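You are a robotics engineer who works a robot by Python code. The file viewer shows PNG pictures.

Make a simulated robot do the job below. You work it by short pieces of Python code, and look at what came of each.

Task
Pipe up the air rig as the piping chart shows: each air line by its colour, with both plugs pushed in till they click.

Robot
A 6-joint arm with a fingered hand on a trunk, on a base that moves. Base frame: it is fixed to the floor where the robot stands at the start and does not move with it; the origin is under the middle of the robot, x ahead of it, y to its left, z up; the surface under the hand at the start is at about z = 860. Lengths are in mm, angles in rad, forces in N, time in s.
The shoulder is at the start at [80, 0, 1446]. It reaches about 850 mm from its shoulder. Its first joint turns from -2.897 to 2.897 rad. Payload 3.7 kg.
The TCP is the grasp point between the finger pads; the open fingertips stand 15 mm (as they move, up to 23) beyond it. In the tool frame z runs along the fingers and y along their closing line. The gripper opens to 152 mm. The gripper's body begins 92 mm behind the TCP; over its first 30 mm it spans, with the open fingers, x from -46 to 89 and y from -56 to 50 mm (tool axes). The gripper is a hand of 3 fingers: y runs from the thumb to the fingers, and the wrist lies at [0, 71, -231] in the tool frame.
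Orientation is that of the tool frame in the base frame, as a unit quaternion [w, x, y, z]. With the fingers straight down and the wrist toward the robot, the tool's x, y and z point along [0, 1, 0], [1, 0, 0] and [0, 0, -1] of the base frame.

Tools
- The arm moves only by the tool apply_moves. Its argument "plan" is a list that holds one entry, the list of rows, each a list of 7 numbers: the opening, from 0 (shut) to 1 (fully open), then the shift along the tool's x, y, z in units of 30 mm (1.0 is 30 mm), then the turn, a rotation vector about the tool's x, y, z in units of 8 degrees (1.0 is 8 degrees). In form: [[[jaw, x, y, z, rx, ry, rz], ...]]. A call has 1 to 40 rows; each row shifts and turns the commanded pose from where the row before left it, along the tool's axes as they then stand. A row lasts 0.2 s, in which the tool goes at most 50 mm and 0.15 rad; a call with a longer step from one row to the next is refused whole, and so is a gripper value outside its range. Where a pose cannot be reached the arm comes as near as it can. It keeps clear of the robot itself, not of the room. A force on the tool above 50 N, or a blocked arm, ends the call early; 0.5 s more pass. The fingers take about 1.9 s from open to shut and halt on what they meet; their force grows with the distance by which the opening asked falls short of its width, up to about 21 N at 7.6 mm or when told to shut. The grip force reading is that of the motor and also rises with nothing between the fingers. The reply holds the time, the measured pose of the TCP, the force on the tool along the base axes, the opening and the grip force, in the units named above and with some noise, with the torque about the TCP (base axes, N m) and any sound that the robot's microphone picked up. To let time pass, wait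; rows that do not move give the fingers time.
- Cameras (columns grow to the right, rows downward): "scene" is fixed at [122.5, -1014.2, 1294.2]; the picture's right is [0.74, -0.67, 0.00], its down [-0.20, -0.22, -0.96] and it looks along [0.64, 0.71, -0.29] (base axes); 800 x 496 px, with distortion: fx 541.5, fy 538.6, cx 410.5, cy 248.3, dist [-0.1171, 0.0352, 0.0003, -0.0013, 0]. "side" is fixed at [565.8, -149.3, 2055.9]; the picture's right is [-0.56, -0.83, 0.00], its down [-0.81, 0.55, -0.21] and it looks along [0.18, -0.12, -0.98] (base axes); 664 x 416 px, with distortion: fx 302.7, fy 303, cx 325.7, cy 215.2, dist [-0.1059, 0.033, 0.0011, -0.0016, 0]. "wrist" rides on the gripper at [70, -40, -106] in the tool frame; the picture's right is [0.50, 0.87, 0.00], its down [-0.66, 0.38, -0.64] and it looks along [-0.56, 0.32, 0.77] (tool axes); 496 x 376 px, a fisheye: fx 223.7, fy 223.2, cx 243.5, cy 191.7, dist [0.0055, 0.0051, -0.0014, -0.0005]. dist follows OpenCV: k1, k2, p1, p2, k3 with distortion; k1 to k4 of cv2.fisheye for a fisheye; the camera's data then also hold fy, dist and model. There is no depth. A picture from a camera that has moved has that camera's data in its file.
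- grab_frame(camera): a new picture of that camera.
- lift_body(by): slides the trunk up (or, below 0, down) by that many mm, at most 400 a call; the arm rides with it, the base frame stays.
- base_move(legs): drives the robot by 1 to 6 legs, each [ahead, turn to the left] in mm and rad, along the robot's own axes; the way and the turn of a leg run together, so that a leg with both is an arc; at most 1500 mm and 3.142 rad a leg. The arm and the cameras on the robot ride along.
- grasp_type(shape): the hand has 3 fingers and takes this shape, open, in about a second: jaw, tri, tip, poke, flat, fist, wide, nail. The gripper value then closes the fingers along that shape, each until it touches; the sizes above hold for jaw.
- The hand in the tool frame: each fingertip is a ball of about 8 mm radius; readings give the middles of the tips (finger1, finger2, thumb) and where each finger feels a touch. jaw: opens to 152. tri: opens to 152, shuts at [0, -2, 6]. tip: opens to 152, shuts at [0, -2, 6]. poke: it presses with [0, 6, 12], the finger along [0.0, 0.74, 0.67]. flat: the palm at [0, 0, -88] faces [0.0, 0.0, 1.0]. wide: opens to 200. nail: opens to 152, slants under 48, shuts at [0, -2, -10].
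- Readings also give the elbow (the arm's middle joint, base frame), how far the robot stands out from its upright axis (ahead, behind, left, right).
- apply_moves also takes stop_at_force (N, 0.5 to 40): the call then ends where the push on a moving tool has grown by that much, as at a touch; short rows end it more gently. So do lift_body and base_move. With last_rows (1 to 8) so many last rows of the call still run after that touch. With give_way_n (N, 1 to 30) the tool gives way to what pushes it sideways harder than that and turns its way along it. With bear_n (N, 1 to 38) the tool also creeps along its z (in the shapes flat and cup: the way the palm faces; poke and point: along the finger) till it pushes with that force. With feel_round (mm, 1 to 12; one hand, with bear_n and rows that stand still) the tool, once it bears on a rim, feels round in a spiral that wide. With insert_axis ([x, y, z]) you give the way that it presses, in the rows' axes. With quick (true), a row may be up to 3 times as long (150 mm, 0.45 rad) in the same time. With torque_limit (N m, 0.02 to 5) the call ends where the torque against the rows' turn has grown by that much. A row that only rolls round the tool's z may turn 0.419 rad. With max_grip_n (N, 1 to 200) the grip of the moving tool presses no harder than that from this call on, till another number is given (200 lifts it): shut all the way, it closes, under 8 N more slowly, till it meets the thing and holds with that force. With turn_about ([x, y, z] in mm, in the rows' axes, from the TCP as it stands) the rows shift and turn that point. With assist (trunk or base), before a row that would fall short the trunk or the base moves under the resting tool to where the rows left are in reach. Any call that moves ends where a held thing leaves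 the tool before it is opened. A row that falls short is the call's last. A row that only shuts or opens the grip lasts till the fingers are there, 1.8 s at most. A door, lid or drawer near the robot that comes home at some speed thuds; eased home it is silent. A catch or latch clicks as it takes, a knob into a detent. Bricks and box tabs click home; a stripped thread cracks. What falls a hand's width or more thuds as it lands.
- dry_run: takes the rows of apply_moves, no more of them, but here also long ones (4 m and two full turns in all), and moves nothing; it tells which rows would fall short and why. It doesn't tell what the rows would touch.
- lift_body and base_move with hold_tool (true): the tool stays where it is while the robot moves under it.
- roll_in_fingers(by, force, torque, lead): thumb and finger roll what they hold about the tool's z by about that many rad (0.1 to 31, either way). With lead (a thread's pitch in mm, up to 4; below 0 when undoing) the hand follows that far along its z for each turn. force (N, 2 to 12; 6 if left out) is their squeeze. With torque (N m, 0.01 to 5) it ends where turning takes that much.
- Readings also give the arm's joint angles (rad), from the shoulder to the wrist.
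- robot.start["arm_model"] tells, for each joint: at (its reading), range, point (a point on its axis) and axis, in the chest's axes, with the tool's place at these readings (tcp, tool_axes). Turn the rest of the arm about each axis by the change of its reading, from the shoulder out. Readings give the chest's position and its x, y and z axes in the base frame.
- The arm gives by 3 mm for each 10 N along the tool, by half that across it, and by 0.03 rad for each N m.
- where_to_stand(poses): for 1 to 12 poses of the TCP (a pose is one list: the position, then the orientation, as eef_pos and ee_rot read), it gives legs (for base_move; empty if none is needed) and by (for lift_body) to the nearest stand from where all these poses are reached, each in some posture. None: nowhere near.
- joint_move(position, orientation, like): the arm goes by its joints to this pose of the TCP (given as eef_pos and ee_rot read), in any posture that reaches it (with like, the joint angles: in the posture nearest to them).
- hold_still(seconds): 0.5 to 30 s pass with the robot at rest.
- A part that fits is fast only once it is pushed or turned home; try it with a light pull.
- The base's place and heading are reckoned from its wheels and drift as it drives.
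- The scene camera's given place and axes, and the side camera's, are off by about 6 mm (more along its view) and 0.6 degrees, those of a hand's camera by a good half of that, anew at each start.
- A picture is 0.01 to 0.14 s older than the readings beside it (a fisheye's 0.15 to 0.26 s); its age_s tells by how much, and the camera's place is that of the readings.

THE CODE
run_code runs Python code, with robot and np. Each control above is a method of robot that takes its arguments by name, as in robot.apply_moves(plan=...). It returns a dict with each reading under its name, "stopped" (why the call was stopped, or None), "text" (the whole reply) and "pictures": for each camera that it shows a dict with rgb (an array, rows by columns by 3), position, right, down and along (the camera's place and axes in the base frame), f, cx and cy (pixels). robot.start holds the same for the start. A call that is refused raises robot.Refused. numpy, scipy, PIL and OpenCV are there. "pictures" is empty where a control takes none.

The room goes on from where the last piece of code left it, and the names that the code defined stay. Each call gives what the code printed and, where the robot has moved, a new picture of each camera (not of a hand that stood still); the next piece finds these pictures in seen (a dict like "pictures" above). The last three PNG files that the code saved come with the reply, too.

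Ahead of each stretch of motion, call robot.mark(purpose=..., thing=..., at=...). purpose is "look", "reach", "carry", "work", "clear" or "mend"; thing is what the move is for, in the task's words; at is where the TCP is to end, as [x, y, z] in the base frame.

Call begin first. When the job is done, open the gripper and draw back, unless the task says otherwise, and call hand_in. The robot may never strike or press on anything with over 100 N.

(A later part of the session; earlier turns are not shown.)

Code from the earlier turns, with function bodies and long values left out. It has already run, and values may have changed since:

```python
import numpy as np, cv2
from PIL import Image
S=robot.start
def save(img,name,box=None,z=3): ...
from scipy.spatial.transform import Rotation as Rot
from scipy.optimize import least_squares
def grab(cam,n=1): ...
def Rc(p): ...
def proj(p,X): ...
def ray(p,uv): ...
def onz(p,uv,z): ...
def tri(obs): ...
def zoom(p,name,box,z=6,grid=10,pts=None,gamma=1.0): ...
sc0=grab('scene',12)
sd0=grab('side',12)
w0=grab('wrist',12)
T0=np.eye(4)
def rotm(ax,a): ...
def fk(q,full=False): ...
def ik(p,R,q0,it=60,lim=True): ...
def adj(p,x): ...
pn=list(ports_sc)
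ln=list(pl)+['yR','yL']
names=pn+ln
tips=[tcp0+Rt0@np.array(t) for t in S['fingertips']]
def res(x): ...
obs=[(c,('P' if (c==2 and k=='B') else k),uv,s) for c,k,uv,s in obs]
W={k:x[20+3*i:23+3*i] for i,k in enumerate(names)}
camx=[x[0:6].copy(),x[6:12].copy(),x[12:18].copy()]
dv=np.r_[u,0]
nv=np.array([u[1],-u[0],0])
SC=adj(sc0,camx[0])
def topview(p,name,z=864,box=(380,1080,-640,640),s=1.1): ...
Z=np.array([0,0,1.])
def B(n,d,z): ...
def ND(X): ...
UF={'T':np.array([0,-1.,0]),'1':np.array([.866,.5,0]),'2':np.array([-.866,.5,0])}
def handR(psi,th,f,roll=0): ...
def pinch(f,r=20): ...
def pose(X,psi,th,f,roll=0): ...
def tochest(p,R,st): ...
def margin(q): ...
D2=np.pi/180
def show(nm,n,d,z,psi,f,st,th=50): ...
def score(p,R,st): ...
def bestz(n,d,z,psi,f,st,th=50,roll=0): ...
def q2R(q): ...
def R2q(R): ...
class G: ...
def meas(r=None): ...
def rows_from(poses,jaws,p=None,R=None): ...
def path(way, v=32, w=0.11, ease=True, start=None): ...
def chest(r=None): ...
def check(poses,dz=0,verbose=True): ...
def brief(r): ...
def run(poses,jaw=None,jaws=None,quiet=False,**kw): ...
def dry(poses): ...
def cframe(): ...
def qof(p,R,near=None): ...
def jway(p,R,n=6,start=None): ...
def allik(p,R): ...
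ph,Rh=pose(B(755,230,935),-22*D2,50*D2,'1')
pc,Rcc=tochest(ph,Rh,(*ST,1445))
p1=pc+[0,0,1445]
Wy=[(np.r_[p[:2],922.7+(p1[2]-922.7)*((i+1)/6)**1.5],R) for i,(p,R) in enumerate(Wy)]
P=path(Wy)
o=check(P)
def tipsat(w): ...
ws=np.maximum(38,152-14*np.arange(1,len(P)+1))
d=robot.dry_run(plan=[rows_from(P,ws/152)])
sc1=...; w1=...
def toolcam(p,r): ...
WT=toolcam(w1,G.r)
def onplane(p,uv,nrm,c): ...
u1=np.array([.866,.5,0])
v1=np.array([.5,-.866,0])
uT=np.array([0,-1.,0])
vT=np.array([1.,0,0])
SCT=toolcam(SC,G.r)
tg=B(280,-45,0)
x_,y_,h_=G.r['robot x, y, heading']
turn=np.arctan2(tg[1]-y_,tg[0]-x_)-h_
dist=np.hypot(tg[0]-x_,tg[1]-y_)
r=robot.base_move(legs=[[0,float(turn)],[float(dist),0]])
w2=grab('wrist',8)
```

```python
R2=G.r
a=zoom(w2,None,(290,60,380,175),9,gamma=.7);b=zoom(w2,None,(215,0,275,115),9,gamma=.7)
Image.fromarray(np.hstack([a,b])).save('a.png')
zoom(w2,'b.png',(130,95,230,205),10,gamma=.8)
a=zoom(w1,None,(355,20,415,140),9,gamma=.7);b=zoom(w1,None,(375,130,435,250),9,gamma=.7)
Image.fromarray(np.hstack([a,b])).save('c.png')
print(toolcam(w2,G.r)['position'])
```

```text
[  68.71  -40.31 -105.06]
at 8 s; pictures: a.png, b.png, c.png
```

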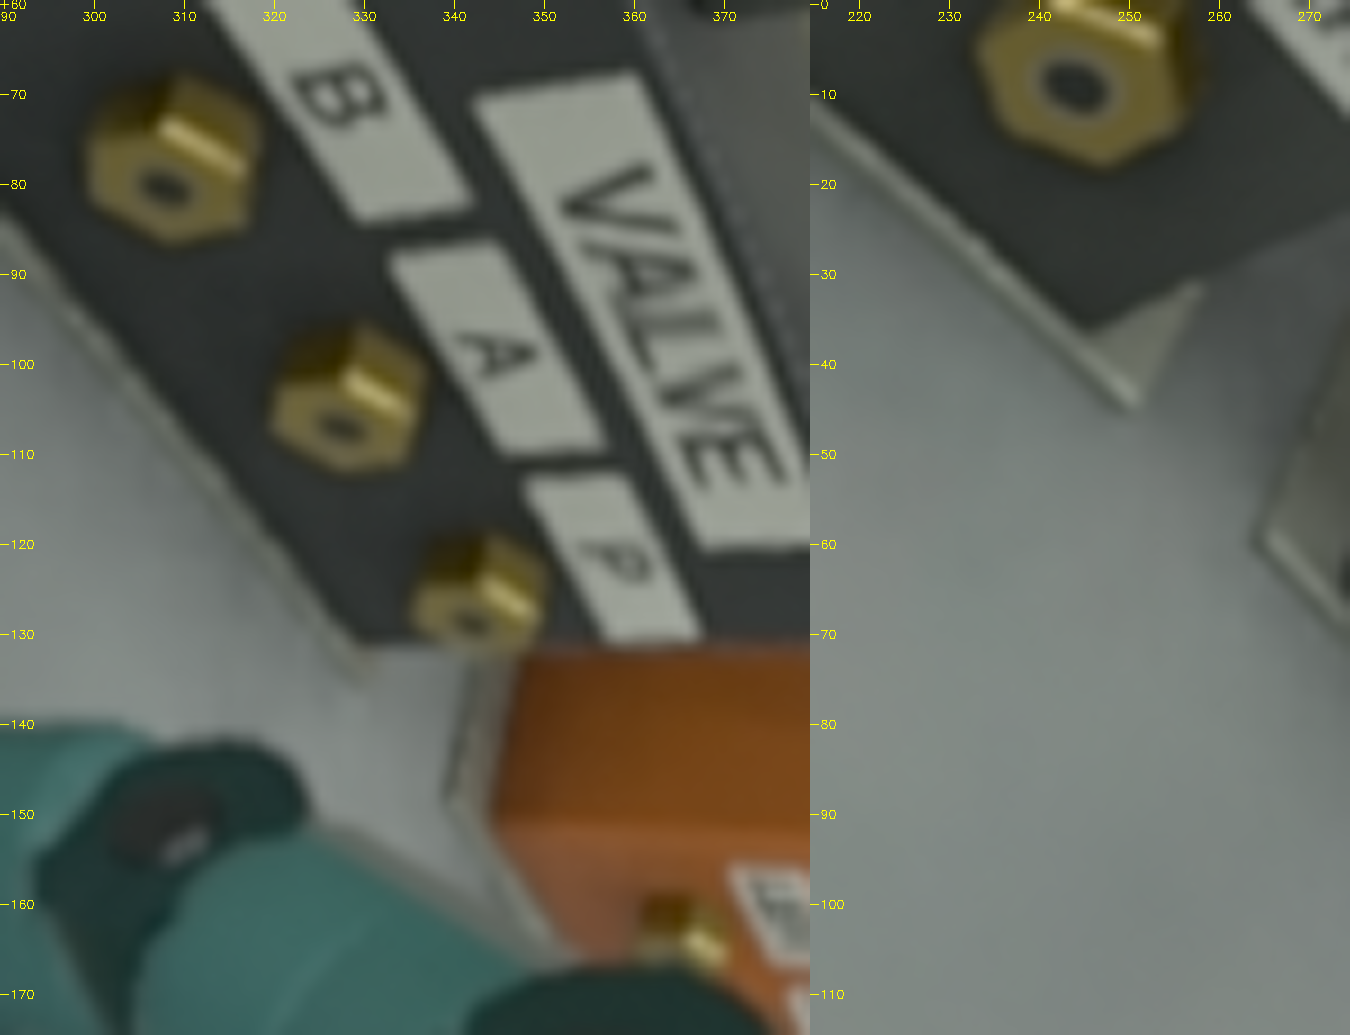

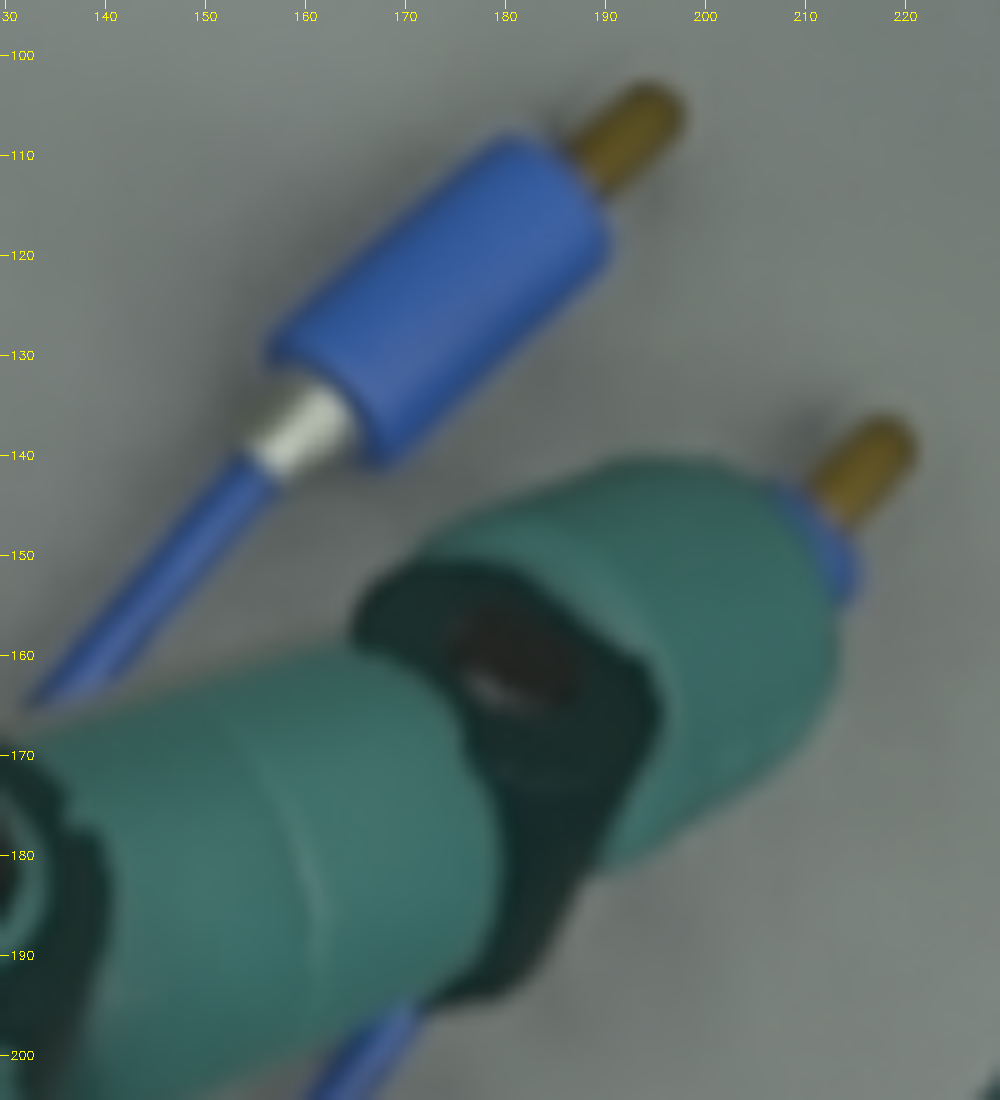

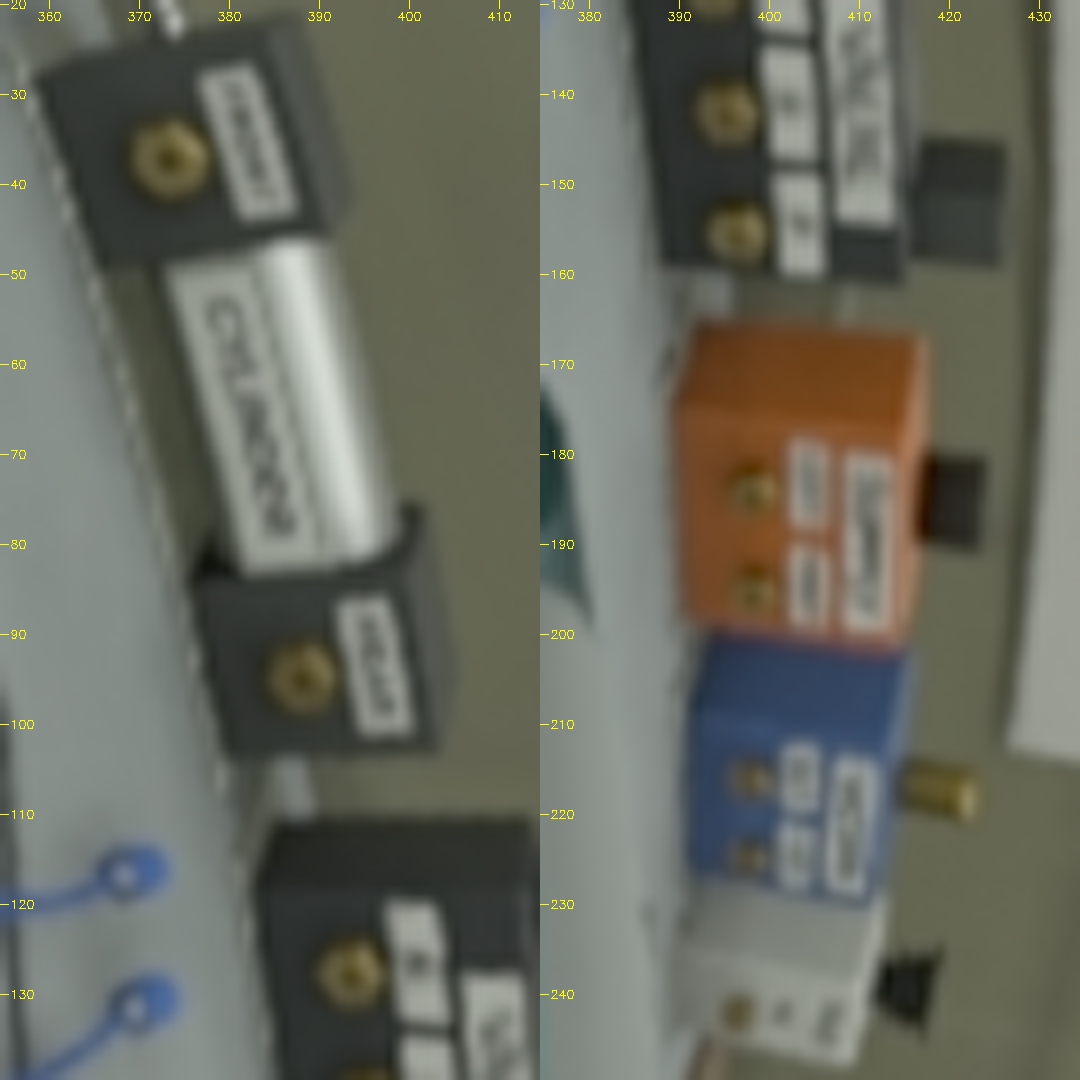

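```python
CAMP=np.array([70,-40,-106.]);CAMR=Rc(S['pictures']['wrist'])@T0[:3,:3]
U,_,Vt=np.linalg.svd(CAMR);CAMR=U@Vt   # rows: right,down,along in tool frame
def toolpose(p,r):
    Rt=Rc(p).T@CAMR;U,_,Vt=np.linalg.svd(Rt);Rt=U@Vt
    pe,Re=meas(r);Rm=Rot.from_matrix([Rt,Re]).mean().as_matrix()
    return (p['position']-Rm@CAMP+pe)/2,Rm
def wcam(p,tp,tR,e):
    q=dict(p);Rm=CAMR@Rot.from_rotvec(e[3:6]).as_matrix().T
    q['position']=tp+tR@(CAMP+e[:3]);M=Rm@tR.T;q['right'],q['down'],q['along']=M;return q
views=[]
def addview(p,r,ob,ep,tp=None):
    t=tp or toolpose(p,r);views.append(dict(p=p,t=t,ob=ob,ep=ep))
R1=dict(eef_pos=[427.0,344.4,946.5],ee_rot=[0.153,0.896,0.135,0.394])
addview(w0,S,{'FRONT':(473,254.5,.7),'P':(305.7,332,1.),'yR':(235.8,165.5,1.),'yL':(283.2,156.5,1.),'blackN':(215.5,243.3,1.)},0,(np.array([533.2,67.2,922.]),T0[:3,:3]))
addview(w1,R1,{'FRONT':(373.3,37.2,.3),'REAR':(387.9,95,.3),'B':(393.4,128.2,.3),'A':(395.1,142.4,.3),'P':(396.3,155.8,.3),'LEFT':(398,184.6,.5),'RIGHT':(398,195.6,.5),'OUT':(397.6,216.3,.5),'AIR':(397.4,225,.5),'VAC':(396.3,242.3,.6),'blueL':(369.7,116.2,.6),'blueR':(371,130.8,.6)},0)
addview(w2,R2,{'REAR':(244,9.3,.3),'B':(308.1,80.5,.3),'A':(327.5,106.9,.3),'P':(341.8,128.7,.3),'blueL':(173.7,124.3,.5)},1)
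fixobs=[o for o in obs if o[0]<2]
def planar(x):
    c=np.array([700,-100,0.]);Rm=rotm(Z,x[2]);return Rm,c-Rm@c+[x[0],x[1],0]
def BA(nep=2,show=True):
    nv_=len(views);npnt=len(names);o_od=20;o_pt=o_od+3*(nep-1);o_v=o_pt+3*npnt
    def unpack(x):
        X={k:x[o_pt+3*i:o_pt+3*i+3] for i,k in enumerate(names)}
        od=[planar(x[o_od+3*i:o_od+3*i+3]) for i in range(nep-1)]+[(np.eye(3),np.zeros(3))]
        return X,od
    def vcam(x,j,od):
        v=views[j];e=x[o_v+6*j:o_v+6*j+6];Rm,t=od[v['ep']]
        return wcam(v['p'],Rm@v['t'][0]+t+e[:3],Rot.from_rotvec(e[3:]).as_matrix()@Rm@v['t'][1],x[12:18])
    def fcam(x,i,od):
        c=adj((sc0,sd0)[i],x[6*i:6*i+6]);Rm,t=od[0];c['position']=Rm@c['position']+t
        for k in('right','down','along'):c[k]=Rm@c[k]
        return c
    def res(x):
        X,od=unpack(x);r=[]
        for i in(0,1):
            c=fcam(x,i,od);o=[a for a in fixobs if a[0]==i]
            r+=list(((proj(c,[X[a[1]] for a in o])-[a[2] for a in o])/np.array([[a[3]] for a in o])).ravel())
            if i==0:r+=list((proj(c,np.array(tips)@od[0][0].T+od[0][1])-[(217.3,251.3),(246.3,267.8),(172.7,272.3)]).ravel())
        for j,v in enumerate(views):
            c=vcam(x,j,od);o=np.array(list(v['ob'].values()))
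            r+=list(((proj(c,[X[k] for k in v['ob']])-o[:,:2])/o[:,2:]).ravel())
            e=x[o_v+6*j:o_v+6*j+6];r+=list(e[:3]/.8)+list(e[3:]/.002)
        for i,s in enumerate((1,1,.5)):r+=list(x[6*i:6*i+3]/(5*s))+list(x[6*i+3:6*i+6]/(0.008*s))
        r+=[(X[k][2]-x[18])/.3 for k in ln]+[(X[k][2]-x[19])/.15 for k in pn]+[(x[18]-868)/3]
        a=X['FRONT']-X['VAC'];a=np.array([a[1],-a[0],0])/np.hypot(a[0],a[1])
        r+=[(X[k]-X['VAC'])@a/.3 for k in pn[1:-1]]
        for i in range(nep-1):r+=list(x[o_od+3*i:o_od+3*i+3]/[10,10,.015])
        c=wcam(w2,np.zeros(3),np.eye(3),x[12:18]) # finger symmetry
        r+=[(proj(c,[[-23.7,13.7,6]])[0,0]-241.0)/.7,(proj(c,[[23.7,13.7,6],[0,-27.4,6]])[:,0].mean()-240.5)/.7]
        return np.array(r)
    x0=np.r_[camx[0],camx[1],np.zeros(6),868,905,np.zeros(3*(nep-1)),np.concatenate([W[k] for k in names]),np.zeros(6*nv_)]
    sca=np.r_[[1,1,1,.001,.001,.001]*3,1,1,[1,1,.001]*(nep-1),np.ones(3*npnt),[1,1,1,.001,.001,.001]*nv_]
    sol=least_squares(res,x0,x_scale=sca,loss='soft_l1',f_scale=2);x=sol.x;X,od=unpack(x)
    cov=np.linalg.inv(sol.jac.T@sol.jac);sd=np.sqrt(np.diag(cov))
    if show:
        print('cost',sol.cost,'wrist',x[12:18]*[1,1,1,57.3,57.3,57.3],'+-',sd[12:18]*[1,1,1,57.3,57.3,57.3],'z',x[18:20],sd[18:20],'odo',x[o_od:o_pt]*([1,1,57.3]*(nep-1)))
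        for j,v in enumerate(views):print(j,x[o_v+6*j:o_v+6*j+6]*[1,1,1,57.3,57.3,57.3],np.abs(proj(vcam(x,j,od),[X[k] for k in v['ob']])-np.array(list(v['ob'].values()))[:,:2]).max().round(2))
    G.X=X;G.we=x[12:18];G.SC=fcam(x,0,od);G.SD=fcam(x,1,od);G.vc=[vcam(x,j,od) for j in range(nv_)];G.zp=x[18];G.sdX={k:sd[o_pt+3*i:o_pt+3*i+3] for i,k in enumerate(names)}
    a=X['FRONT']-X['VAC'];G.psi=np.arctan2(-a@nv,a@dv)
BA()
for k in names:print(k,ND(G.X[k]),G.sdX[k])
print(G.psi/D2)
c=G.vc[2]
for uv in [(197,104),(186,113.5),(161.5,135.3),(155.5,141.3),(220,137.5),(210.5,148.5),(166,198)]:print(uv,ND(onz(c,uv,G.zp)))
```

```text
cost 17.535672206258972 wrist [ 2.55 -0.02  0.12 -0.12 -0.16 -0.15] +- [1.45 0.81 1.69 0.14 0.15 0.14] z [867.6  904.63] [1.09 1.28] odo [-2.9   5.91  0.42]
0 [ 0.1   0.46 -0.32  0.    0.02  0.05] 0.92
1 [-0.14 -0.27 -0.19 -0.07  0.05 -0.06] 0.41
2 [ 0.02 -0.04  0.64  0.02 -0.04 -0.01] 0.29
FRONT [913.53 454.7  904.66] [2.4  2.04 1.28]
REAR [914.91 274.99 904.58] [1.94 1.53 1.28]
B [915.92 159.65 904.66] [1.76 1.63 1.28]
A [916.38 105.18 904.66] [1.75 1.72 1.28]
P [916.76  50.35 904.63] [1.76 1.82 1.28]
LEFT [917.83 -83.17 904.65] [2.12 2.04 1.29]
RIGHT [ 918.32 -142.6   904.63] [2.29 2.09 1.29]
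OUT [ 919.41 -272.34  904.62] [2.75 2.29 1.29]
AIR [ 919.89 -332.62  904.62] [2.98 2.4  1.29]
VAC [ 921.03 -472.85  904.64] [3.57 2.71 1.29]
blueL [788.32 264.35 867.57] [1.72 1.38 1.12]
blueR [772.77 226.86 867.62] [2.04 1.86 1.12]
blackF [597.44 106.4  867.55] [1.96 2.38 1.12]
blackN [561.13 123.09 867.59] [1.91 2.37 1.11]
greenL [ 770.09 -162.42  867.58] [2.37 2.28 1.12]
greenR [ 769.09 -202.44  867.59] [2.49 2.34 1.12]
redL [ 551.01 -232.09  867.6 ] [2.41 2.96 1.12]
redR [ 528.26 -264.94  867.61] [2.51 3.11 1.12]
yR [493.71 216.13 867.68] [2.13 2.61 1.11]
yL [513.03 252.22 867.61] [2.2  2.57 1.11]
0.4628245652651833
(197, 104) [817.19 253.2  867.6 ]
(186, 113.5) [803.22 258.61 867.6 ]
(161.5, 135.3) [774.74 270.05 867.6 ]
(155.5, 141.3) [767.8  272.58 867.6 ]
(220, 137.5) [801.78 215.9  867.6 ]
(210.5, 148.5) [786.95 220.85 867.6 ]
(166, 198) [728.16 243.62 867.6 ]
at 8 s; pictures: none, as the robot has not moved
```

```python
TH=53*D2
def pinch(f,r=19.5): return -UF[f]*r/2+np.array([0,0,6.])
def HP(n,d,z,psi,th=None,roll=0): return pose(B(n,d,z),psi*D2,TH if th is None else th*D2,'1',roll*D2)
def PC(p=None,R=None):
    if p is None:p,R=G.p,G.R
    return p+R@pinch('1')
G.p,G.R=views[2]['t']
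def look(n=8,name='a.png',box=(130,70,350,270),z=6,pts=None):
    w=grab('wrist',n);tp=toolpose(w,G.r);c=wcam(w,*tp,G.we);c['tp']=tp;c['raw']=w;c['rd']=G.r
    if name:zoom(c,name,box,z,gamma=.75,pts=None if pts is None else proj(c,pts))
    return c
P=path([HP(764.5,228.5,900,-21),HP(765.7,227.8,882,-21)],v=14);check(P)
robot.mark(purpose='reach',thing='blue air line plug',at=list(map(float,P[-1][0])))
r=run(P,jaw=34)
c3=look(pts=[B(801.8,215.9,867.6),B(787,220.85,867.6),B(758.7,231.8,867.6)])
sc=grab('scene',8);zoom(sc,'b.png',(280,210,380,290),12,gamma=.75)
```

```text
rows 7 min margin 0.84 min elbow z 1119.0 max dq 0.06 end [  -1.03    0.22    1.25   -0.33   -0.76    2.16    0.84 1120.92]
t 10.2 stop None ND [766.23 225.87 894.  ] err [-0.48 -1.55  0.6 ] 0.007 F [-0.7   0.19 -0.4 ] w 35.1 0.0 tips [[21.7, 12.4, 6.3], [-22.5, 13.2, 6.4], [0.0, -25.4, 6.0]] q [-1.021, 0.22, 0.0, 1.26, -0.319, -0.764, 2.157] chest z 1446.1
   > joints allow a turn about the tool's z of: [0.349, -1.92]
at 10 s; pictures: scene, wrist, side, a.png, b.png
```

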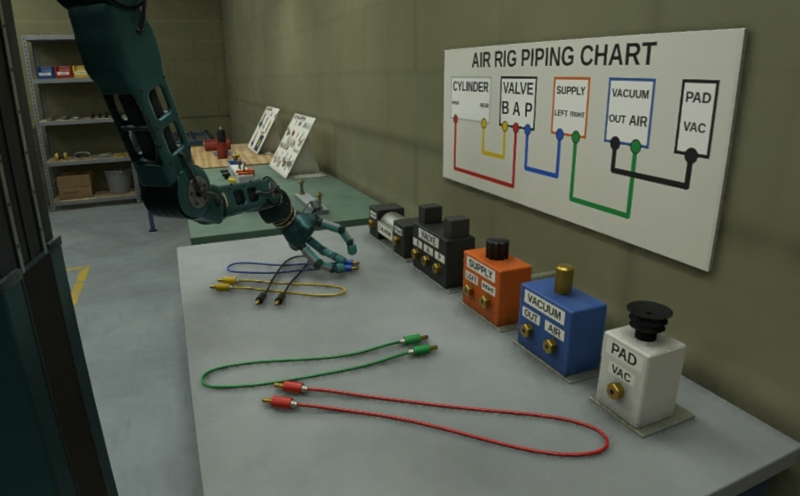

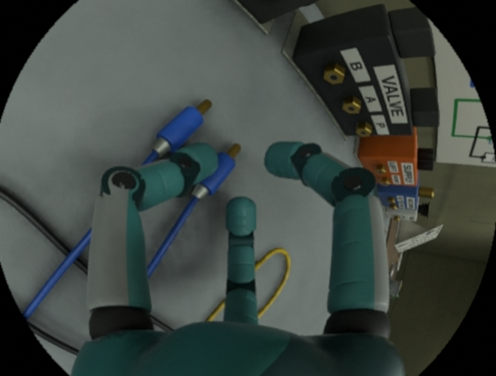

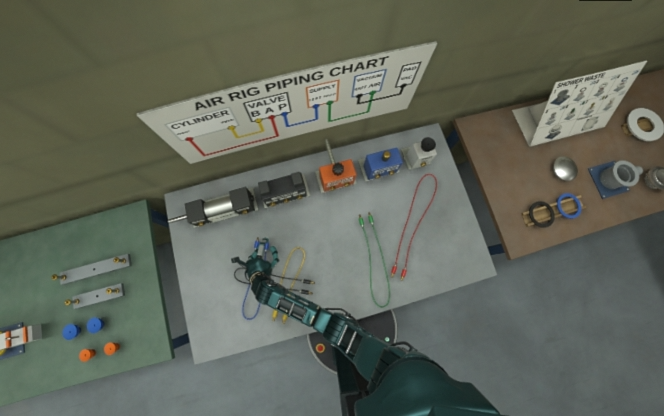

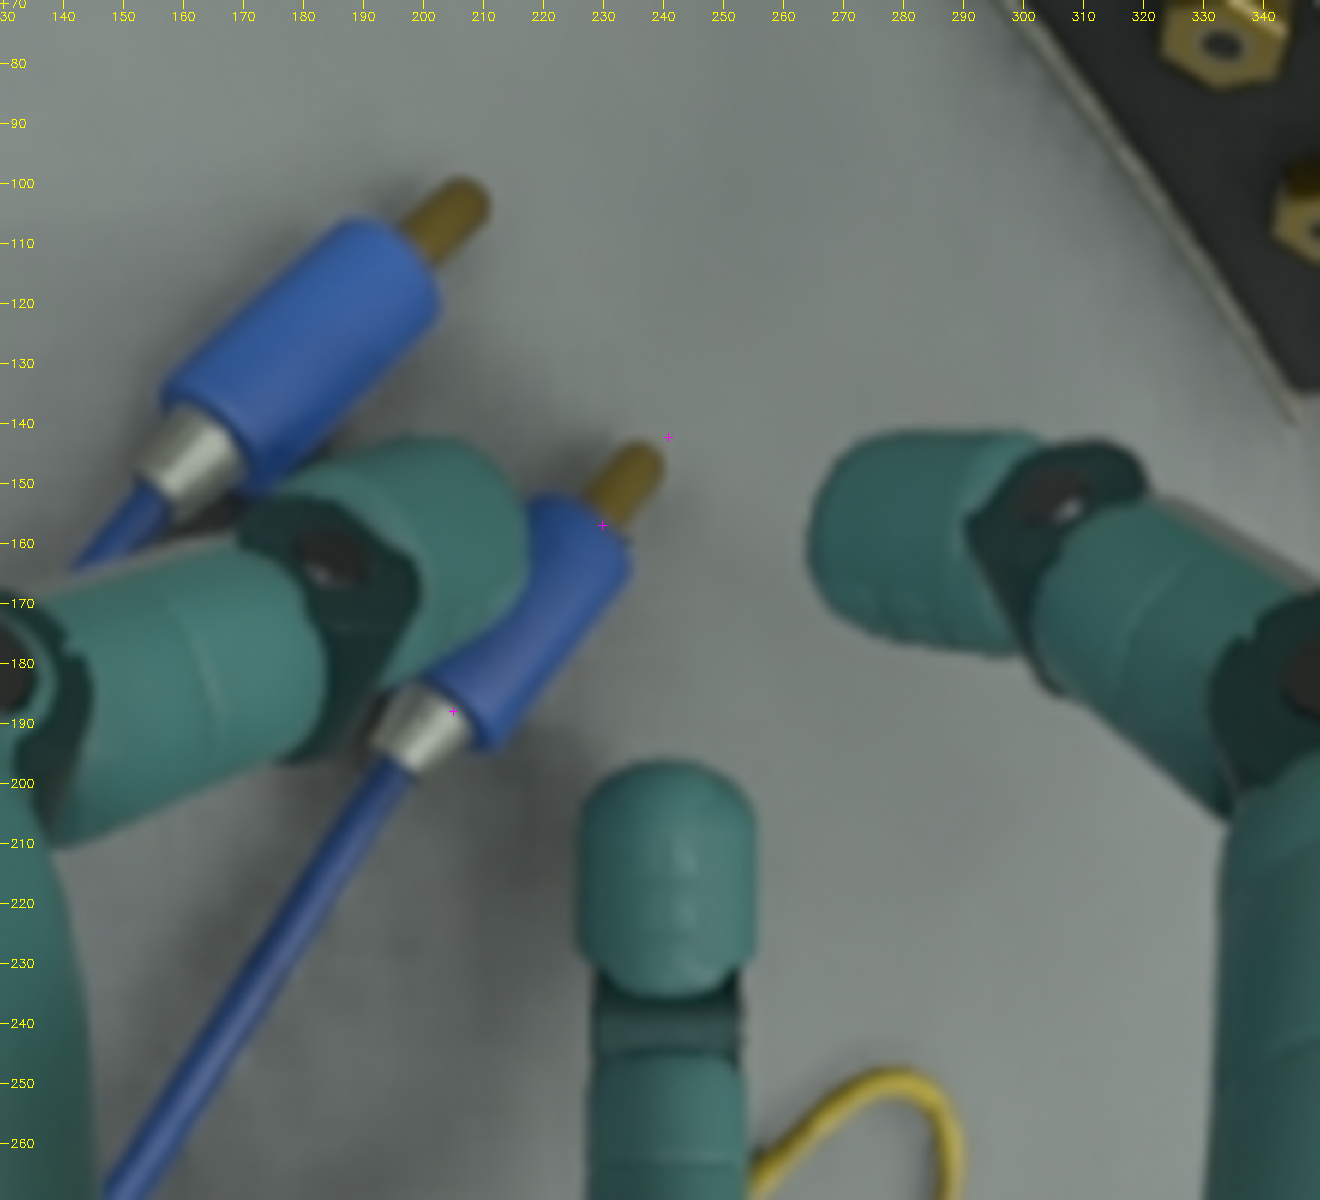

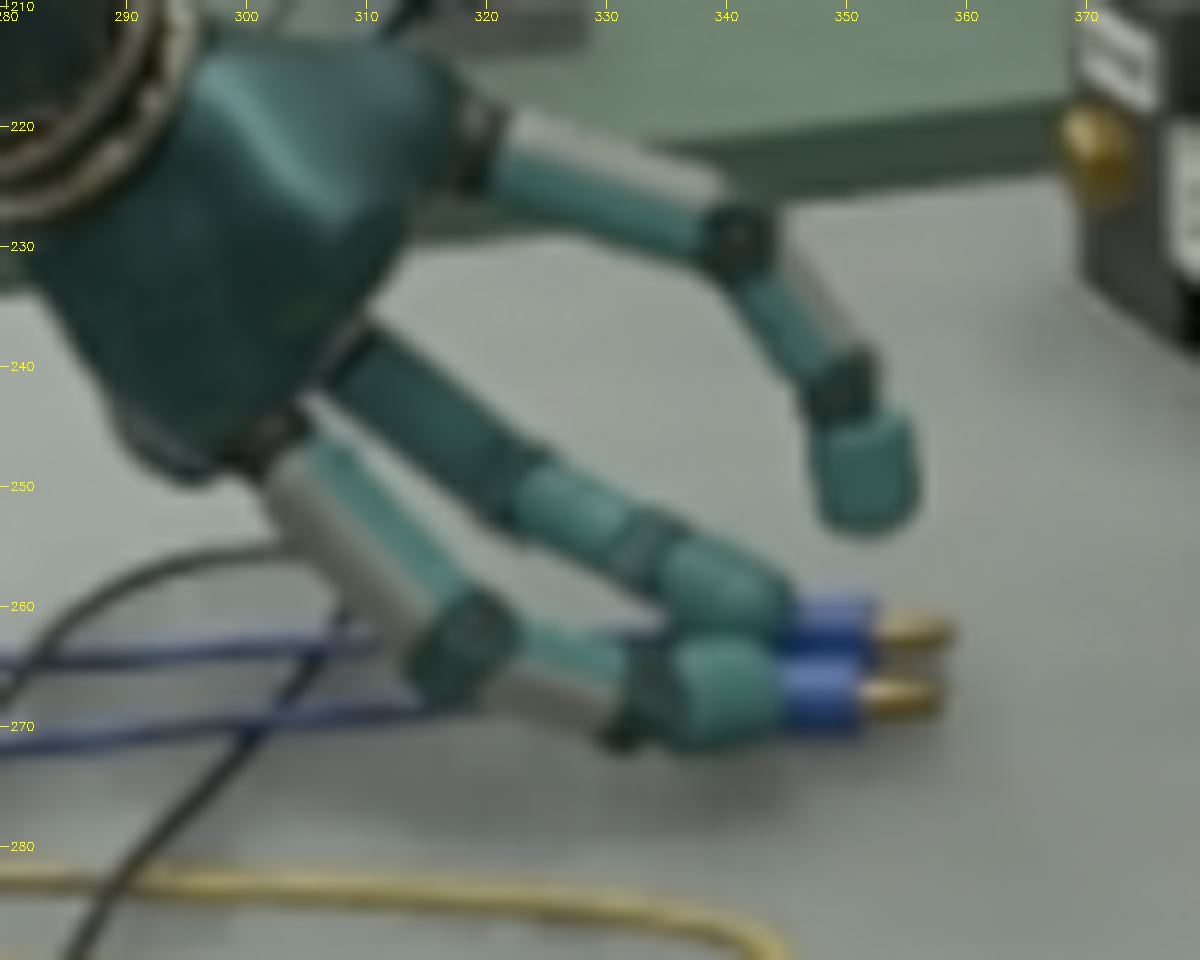

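```python
from scipy.spatial import ConvexHull
from scipy.ndimage import map_coordinates,gaussian_filter
def samp(img,uv):
    uv=np.asarray(uv);return np.stack([map_coordinates(img[...,k],[uv[...,1],uv[...,0]],order=1,mode='nearest') for k in range(3)],-1)
def hole(c,k,rad=4.0):
    # rectify the nut face about the predicted hole and find the dark disc
    X=G.X[k];g=np.arange(-10,10.01,.25);a,b=np.meshgrid(g,g)
    pts_=X+a[...,None]*dv+b[...,None]*Z
    im=samp(c['rgbf'],proj(c,pts_.reshape(-1,3))).reshape(*a.shape,3);L=im[...,:2].mean(-1).astype(np.float32)
    t=np.arange(-5.5,5.51,.25);ta,tb=np.meshgrid(t,t);rr=np.hypot(ta,tb);K=np.where(rr<5.5,1/(1+np.exp((rr-3.1)/.6)),0);m=rr<5.5;K=np.where(m,K-K[m].mean(),0).astype(np.float32)
    Sx=-cv2.filter2D(np.log(L+10),-1,K,borderType=cv2.BORDER_REPLICATE);Sx[np.hypot(a,b)>rad]=-1e9
    i,j=np.unravel_index(Sx.argmax(),Sx.shape)
    return proj(c,X+a[i,j]*dv+b[i,j]*Z)[0],(a[i,j],b[i,j]),Sx[i,j]
def plugpts(ctr,a):
    a=a/np.linalg.norm(a);e1=np.cross(a,Z);e1/=np.linalg.norm(e1);e2=np.cross(e1,a);t=np.linspace(0,2*np.pi,40,endpoint=False)
    cir=lambda s,r:ctr+a*s+r*(np.outer(np.cos(t),e1)+np.outer(np.sin(t),e2))
    body=np.vstack([cir(-15,7.3),cir(-14.3,8),cir(14.3,8),cir(15,7.3)]);pin=np.vstack([cir(15,3.1),cir(28.5,3.1),cir(30,2.4),cir(30.6,1.4)]);fer=np.vstack([cir(-15,5),cir(-22.5,3.5)])
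    return body,pin,fer
def outline(c,pts_):
    uv=proj(c,pts_);return uv[ConvexHull(uv).vertices]
def draw(c,im,box,z,ctr,a):
    for pts_ in plugpts(ctr,a):
        o=outline(c,pts_);cv2.polylines(im,[((o-box[:2]+.5)*z*16).astype(np.int32)],True,(255,0,255),1,cv2.LINE_AA,4)
def dense(o,step=1.5):
    o2=np.vstack([o,o[:1]]);s=np.r_[0,np.cumsum(np.linalg.norm(np.diff(o2,axis=0),axis=1))];t=np.arange(0,s[-1],step)
    f=lambda t:np.stack([np.interp(t%s[-1],s,o2[:,0]),np.interp(t%s[-1],s,o2[:,1])],1)
    p=f(t);d=f(t+.7)-f(t-.7);n=np.stack([d[:,1],-d[:,0]],1);n/=np.linalg.norm(n,axis=1)[:,None]
    n*=np.sign(((p-o.mean(0))*n).sum(1))[:,None];return p,n
def sdist(o,p):
    a=o;b=np.roll(o,-1,0);d=b-a;n=np.stack([d[:,1],-d[:,0]],1);n/=np.linalg.norm(n,axis=1)[:,None];n*=np.sign(((a-o.mean(0))*n).sum(1))[:,None]
    return np.max(((p[:,None]-a[None])*n[None]).sum(-1),1)
def isfinger(rgb):
    r,g,b=rgb[...,0]+2,rgb[...,1]+2,rgb[...,2]+2
    return (g/r>1.3)&(b/g>.82)&(b/g<1.1)
def edges(c,ctr,a,rng_=3.):
    body,pin,fer=[outline(c,x) for x in plugpts(ctr,a)];img=c['rgbf'];out=[]
    s=np.arange(-rng_-2,rng_+2.01,.25)
    for o,others in ((body,(pin,fer)),(pin,(body,))):
        p,n=dense(o,1.5 if o is body else 1.);keep=np.ones(len(p),bool)
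        for x in others:keep&=sdist(x,p)>1.5
        p,n=p[keep],n[keep];pr=samp(img,p[:,None]+s[None,:,None]*n[:,None])
        gr=np.linalg.norm(pr[:,4:]-pr[:,:-4],axis=-1);ss=s[2:-2];gr=gr*(np.abs(ss)<=rng_)*np.exp(-ss**2/(2*(rng_*1.2)**2));i=gr.argmax(1);E=[]
        for k in range(len(p)):
            j=i[k]+2
            if gr[k,i[k]]<9 or isfinger(pr[k,max(0,j-7)]) or isfinger(pr[k,min(len(s)-1,j+7)]):continue
            w=np.clip(gr[k]-.6*gr[k,i[k]],0,None)*(np.abs(ss-ss[i[k]])<1.5);E.append(p[k]+n[k]*(w@ss/w.sum()))
        out.append(np.array(E).reshape(-1,2))
    return out
def avec(psi,pit=0): return np.cos(pit)*(np.cos(psi)*nv+np.sin(psi)*dv)+np.sin(pit)*Z
def fitplug(c,x0,sig,extra=None,its=(5,3,2,1.5)):
    # x: n,d,z,psi,pitch (deg)
    x0=np.array(x0,float);x=x0.copy()
    for rg in its:
        E=edges(c,B(*x[:3]),avec(x[3]*D2,x[4]*D2),rg)
        def res(y):
            b,p,_=plugpts(B(*y[:3]),avec(y[3]*D2,y[4]*D2))
            r=[sdist(outline(c,b),E[0])/.5,sdist(outline(c,p),E[1])/.5]
            r=np.concatenate(r);r=np.sign(r)*np.sqrt(2*np.log1p(r*r/2))*.6
            return np.r_[r,(y-x0)/sig,[] if extra is None else extra(y)]
        so=least_squares(res,x,diff_step=None,x_scale=1.,jac='3-point');x=so.x
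    return x,E,np.sqrt(np.diag(np.linalg.inv(so.jac.T@so.jac)))
def showfit(c,fits,name='a.png',box=(150,90,310,230),z=5,pts=None):
    im=zoom(c,None,box,z,gamma=.75,pts=None if pts is None else proj(c,pts));box=np.array(box)
    for x,E,_ in fits:
        draw(c,im,box,z,B(*x[:3]),avec(x[3]*D2,x[4]*D2))
        for e in np.vstack(E):cv2.circle(im,tuple(((e-box[:2]+.5)*z).astype(int)),1,(0,255,255),-1)
    if name:Image.fromarray(im).save(name)
    return im
ob={}
for k in('B','A','P'):
    uv,o,s=hole(c3,k);print(k,uv,o,s);ob[k]=(*uv,.3)
sg=[5,5,.05,5,.05]
f2=fitplug(G.vc[2],[788.8,264.3,867.6,-21.4,0],sg);fL=fitplug(c3,[787,265,867.6,-21.4,0],sg);fR=fitplug(c3,[770.5,227,867.6,-21,0],sg)
print(f2[0],fL[0],fR[0],fR[2])
ob['blueL']=(*proj(c3,B(*fL[0][:3]))[0],.3);ob['blueR']=(*proj(c3,B(*fR[0][:3]))[0],.3)
views[2]['ob']['blueL']=(*proj(G.vc[2],B(*f2[0][:3]))[0],.3)
addview(c3['raw'],G.r,ob,1);showfit(c3,[fL,fR],box=(140,90,280,220),z=6)
BA()
for k in names[:12]:print(k,ND(G.X[k]),G.sdX[k])
```

```text
B [333.39  77.03] (np.float64(-2.0), np.float64(-3.25)) 141.11705
A [351.11 108.03] (np.float64(-2.75), np.float64(-2.75)) 99.287926
P [363.11 132.16] (np.float64(-3.0), np.float64(-2.5)) 65.31335
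[787.92 264.69 867.6  -21.6    0.  ] [784.68 265.32 867.6  -21.21   0.  ] [770.19 229.14 867.6  -22.09   0.  ] [0.21 0.15 0.05 0.41 0.05]
cost 21.144670608374465 wrist [ 3.41 -0.26  0.02 -0.08 -0.23 -0.12] +- [1.43 0.82 1.67 0.13 0.15 0.14] z [867.08 904.14] [1.07 1.23] odo [-3.73  6.79  0.39]
0 [ 0.19  0.52 -0.41  0.01  0.03  0.05] 1.03
1 [-0.16 -0.3  -0.21 -0.07  0.05 -0.07] 0.5
2 [-1.04  0.31  0.03  0.03  0.01  0.01] 0.19
3 [ 1.08 -0.35  0.94  0.01 -0.03 -0.01] 0.21
FRONT [912.74 455.62 904.16] [2.19 1.86 1.24]
REAR [914.06 275.59 904.09] [1.83 1.39 1.24]
B [914.95 160.37 904.13] [1.69 1.43 1.23]
A [915.43 105.82 904.18] [1.67 1.51 1.24]
P [915.83  51.14 904.15] [1.68 1.62 1.24]
LEFT [916.81 -82.54 904.15] [2.   1.89 1.24]
RIGHT [ 917.27 -142.01  904.13] [2.14 1.95 1.24]
OUT [ 918.3  -271.83  904.12] [2.52 2.15 1.24]
AIR [ 918.75 -332.15  904.12] [2.73 2.27 1.24]
VAC [ 919.83 -472.46  904.14] [3.22 2.57 1.24]
blueL [786.99 265.14 867.05] [1.64 1.18 1.1 ]
blueR [772.17 228.39 867.06] [1.6  1.19 1.09]
at 10 s; pictures: a.png
```

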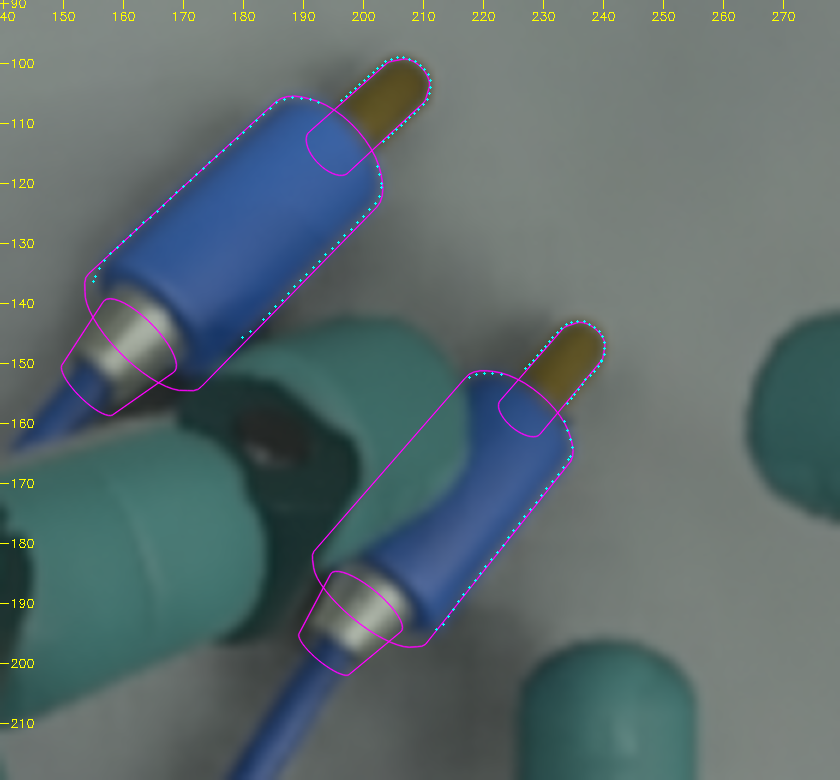

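```python
DIM=np.array([8,30,15.6,3.1])
def plugpts(ctr,a,D=None):
    r,L,Lp,rp=DIM if D is None else D;h=L/2
    a=a/np.linalg.norm(a);e1=np.cross(a,Z);e1/=np.linalg.norm(e1);e2=np.cross(e1,a);t=np.linspace(0,2*np.pi,40,endpoint=False)
    cir=lambda s,r:ctr+a*s+r*(np.outer(np.cos(t),e1)+np.outer(np.sin(t),e2))
    body=np.vstack([cir(-h,r-.7),cir(-h+.7,r),cir(h-.7,r),cir(h,r-.7)]);pin=np.vstack([cir(h,rp),cir(h+Lp-2.1,rp),cir(h+Lp-.6,rp-.7),cir(h+Lp,rp-1.7)]);fer=np.vstack([cir(-h,5),cir(-h-7.5,3.5)])
    return body,pin,fer
items=[(G.vc[2],[787.9,264.7,G.zp,-21.6,0]),(G.vc[3],[787,265.1,G.zp,-21.2,0]),(G.vc[3],[772.2,228.4,G.zp,-22,0]),(G.vc[0],[*ND(G.X['yR'])[:2],G.zp,150,0]),(G.vc[0],[*ND(G.X['yL'])[:2],G.zp,151,0])]
for it in range(3):
    F=[fitplug(c,x,sg) for c,x in items];items=[(c,f[0]) for (c,_),f in zip(items,F)]
    def res(y):
        r=[]
        for i,((c,x),f) in enumerate(zip(items,F)):
            b,p,_=plugpts(B(x[0]+y[4+3*i],x[1]+y[5+3*i],x[2]),avec((x[3]+y[6+3*i])*D2),y[:4]);r+=[sdist(outline(c,b),f[1][0]),sdist(outline(c,p),f[1][1])]
        return np.concatenate(r)
    so=least_squares(res,np.r_[DIM,np.zeros(15)],loss='cauchy',f_scale=.4,jac='3-point');DIM=so.x[:4];print(DIM,np.median(np.abs(so.fun)))
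F=[fitplug(c,x,sg) for c,x in items];print([f[0] for f in F])
Image.fromarray(np.hstack([showfit(G.vc[3],F[1:3],None,(140,90,250,210),5),showfit(G.vc[0],F[3:],None,(210,100,310,220),5)])).save('a.png')
G.ch=[]
def logchest(r): G.ch.append(np.r_[r['chest position'][:2],np.arctan2(r['chest axes'][0][1],r['chest axes'][0][0])])
for j,r in((2,R2),(3,G.r)):
    pp,RR=fk(np.array(r['joint angles']));Rb=rotm(Z,-.4657);o=np.array([252.5,-126.5,1446])
    c=G.vc[j];Rt=Rc(c).T@(CAMR@Rot.from_rotvec(G.we[3:]).as_matrix().T);pb=c['position']-Rt@(CAMP+G.we[:3])
    print(r['chest position'],r['robot x, y, heading'],r['chest axes'][0],'fk',ND(o+Rb@pp),'eef',ND(meas(r)[0]),'cam',ND(views[j]['p']['position']-Rt@CAMP),'BA',ND(pb),Rot.from_matrix(Rb@RR@Rt.T).as_rotvec())
print(ND(G.p))
```

```text
[ 7.82 29.03 15.74  3.27] 0.08692559757264662
[ 7.76 28.65 15.77  3.33] 0.08847765731069367
[ 7.73 28.54 15.79  3.35] 0.08409612965727031
[array([787.55, 265.02, 867.08, -21.55,   0.  ]), array([787.89, 264.89, 867.08, -21.57,   0.  ]), array([773.06, 227.67, 867.08, -21.34,  -0.  ]), array([492.51, 217.86, 867.07, 152.18,   0.  ]), array([511.96, 253.74, 867.07, 152.4 ,   0.  ])]
[252.3, -128.4, 1445.9] [253.0, -123.9, -0.465] [0.8933, -0.4494, -0.0012] fk [752.25 236.47 946.58] eef [752.63 237.38 946.3 ] cam [752.42 237.04 944.76] BA [751.45 237.15 945.58] [-0. -0. -0.]
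[252.7, -127.0, 1446.1] [253.0, -123.9, -0.465] [0.8933, -0.4494, -0.0001] fk [766.76 226.22 894.41] eef [766.23 225.87 894.  ] cam [766.36 226.37 892.29] BA [767.41 226.11 894.09] [0. 0. 0.]
[766.7  227.41 893.4 ]
at 10 s; pictures: a.png
```

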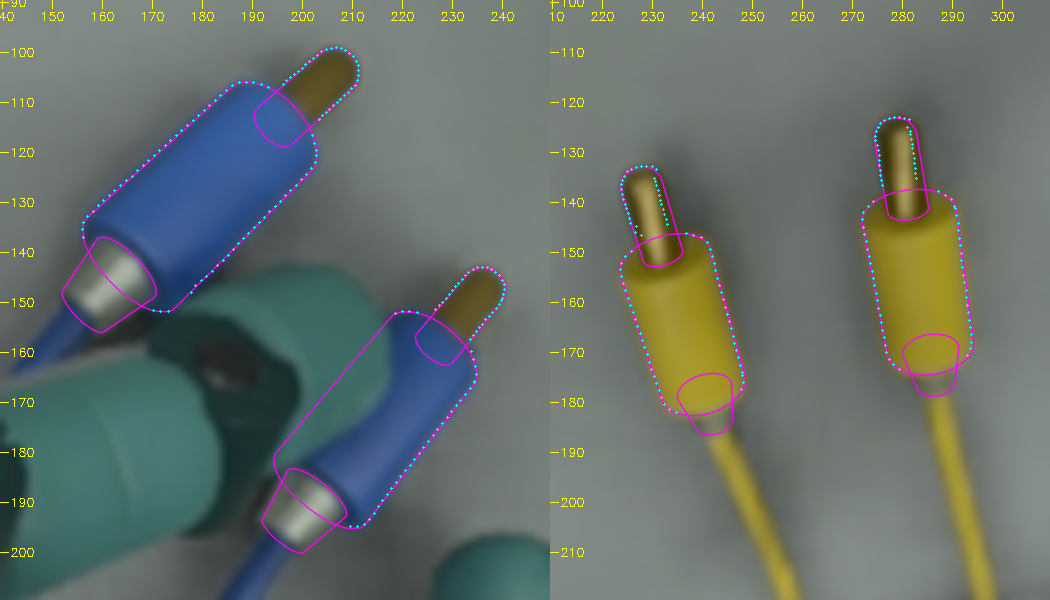

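```python
def shift(dn=0,dd=0,dz=0,p=None): return ((G.p if p is None else p)+B(dn,dd,dz),G.R)
P=[shift(.5,1.2,-2),shift(1,2.3,-5),shift(1,2.3,-7)]+[shift(1,2.3,-7-k) for k in range(1,10)]
pcmd=G.p.copy()
r=run(P,stop_at_force=2.5)
print(ND(PC(*meas(r))))
c4=look(name=None);f=[fitplug(c4,[773,227.7,G.zp,-21.3,0],sg),fitplug(c4,[787.9,264.9,G.zp,-21.5,0],sg)];print(f[0][0],f[1][0],ND(PC(*c4['tp'])))
sc=grab('scene',8)
Image.fromarray(np.hstack([showfit(c4,f,None,(150,100,310,230),4),zoom(sc,None,(300,225,375,290),8,gamma=.75)])).save('a.png')
```

```text
t 12.9 stop stopped in row 11: the force on the tool changed by as much as was asked; the commanded pose now lies on the row's line, as far along as the tool got ND [766.65 230.01 882.6 ] err [-1.06  0.3   5.2 ] 0.007 F [-0.38 -1.39  1.9 ] w 34.4 0.1 tips [[21.7, 12.4, 6.3], [-22.5, 13.2, 6.4], [-0.3, -23.7, 6.7]] q [-1.028, 0.241, 0.0, 1.187, -0.346, -0.714, 2.194] chest z 1446.1
   > touch: [-, -, [-5.4, -25.8, 15.3]]
   > joints allow a turn about the tool's z of: [0.349, -1.745]
   > stopped in row 11: the force on the tool changed by as much as was asked; the commanded pose now lies on the row's line, as far along as the tool got
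[765.6  230.43 871.21]
[773.08 227.53 867.08 -21.88   0.  ] [788.17 265.07 867.08 -21.79   0.  ] [765.17 231.4  871.16]
at 13 s; pictures: scene, wrist, side, a.png
```

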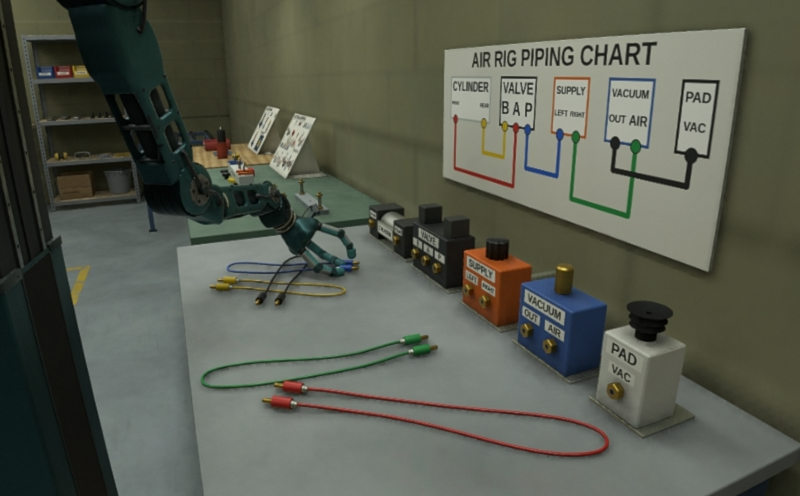

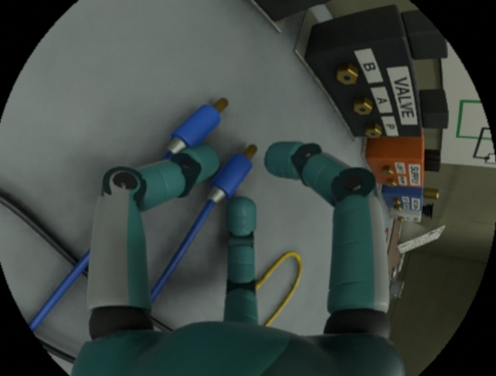

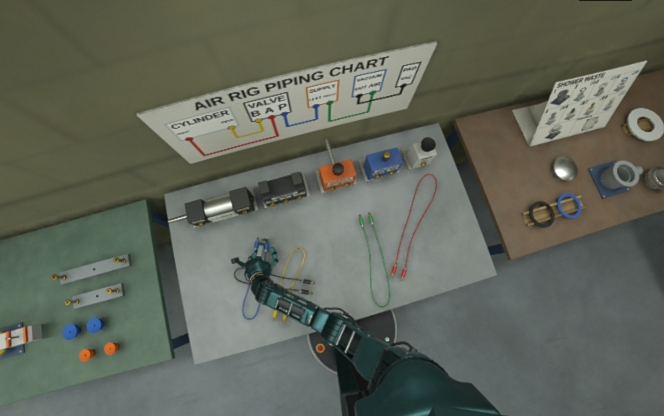

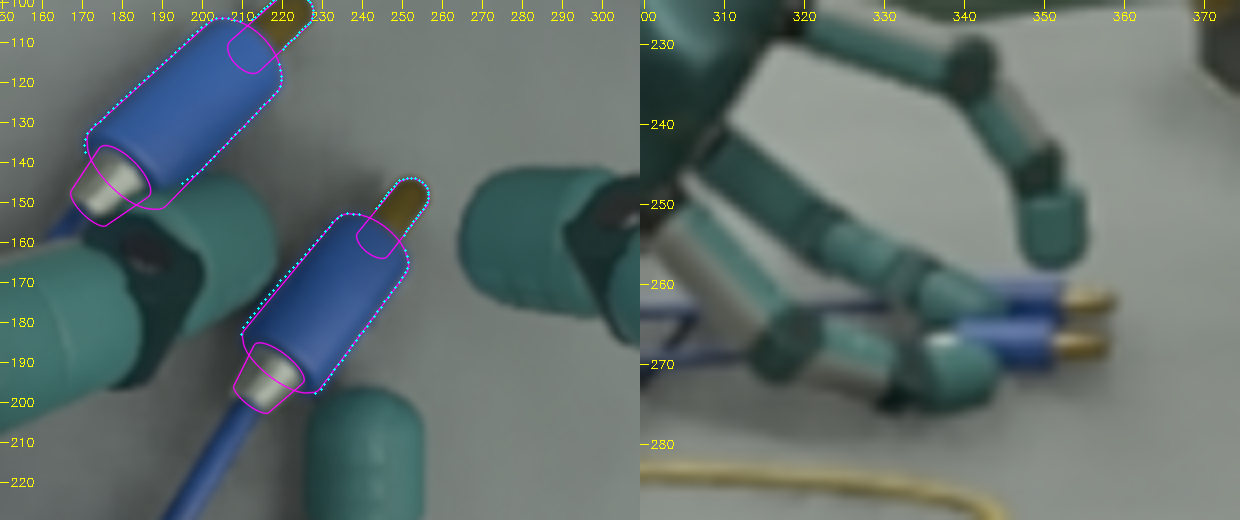

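```python
G.chest=np.array([252.5,-126.5,1446.]);G.head=-.4657
def fkw(r=None):
    r=r or G.r;pp,RR=fk(np.array(r['joint angles']));Rb=rotm(Z,G.head);o=G.chest.copy()
    return o+Rb@pp,Rb@RR
print(ND(fkw()[0]),ND(c4['tp'][0]))
G.p=(fkw()[0]+c4['tp'][0])/2;G.R=handR(-21*D2,TH,'1')
a=avec(-21.5*D2)
P=[(G.p+a*1-Z*.7,G.R),(G.p+a*2-Z*1.8,G.R)]+[(G.p+a*2-Z*1.8,G.R)]*3
r=run(P,jaws=[24/152]+[14/152]*4)
c5=look(name=None);f=[fitplug(c5,[773,227.7,G.zp,-21.3,0],sg)];print(f[0][0],ND(PC(*c5['tp'])))
sc=grab('scene',8)
Image.fromarray(np.hstack([showfit(c5,f,None,(150,100,310,230),4),zoom(sc,None,(300,225,375,290),8,gamma=.75)])).save('a.png')
```

```text
[767.38 230.84 883.9 ] [766.2  230.99 882.55]
t 14.4 stop None ND [770.28 228.26 879.8 ] err [ 1.63 -1.92 -1.63] 0.007 F [-0.28  0.22 -0.3 ] w 17.9 9.7 tips [[5.1, 3.8, 1.3], [-13.2, 8.2, 5.1], [0.3, -15.9, 5.4]] q [-1.021, 0.241, 0.0, 1.176, -0.342, -0.703, 2.187] chest z 1446.1
   > mean force: [0.24, -0.23, -0.21]
   > touch: [[1.5, 0.1, 9.1], [-11.0, 2.0, 6.7], [-3.7, -10.7, 4.7]]
   > joints allow a turn about the tool's z of: [0.349, -1.571]
[774.18 226.52 867.08 -19.88  -0.  ] [768.34 229.15 868.33]
at 14 s; pictures: scene, wrist, side, a.png
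```

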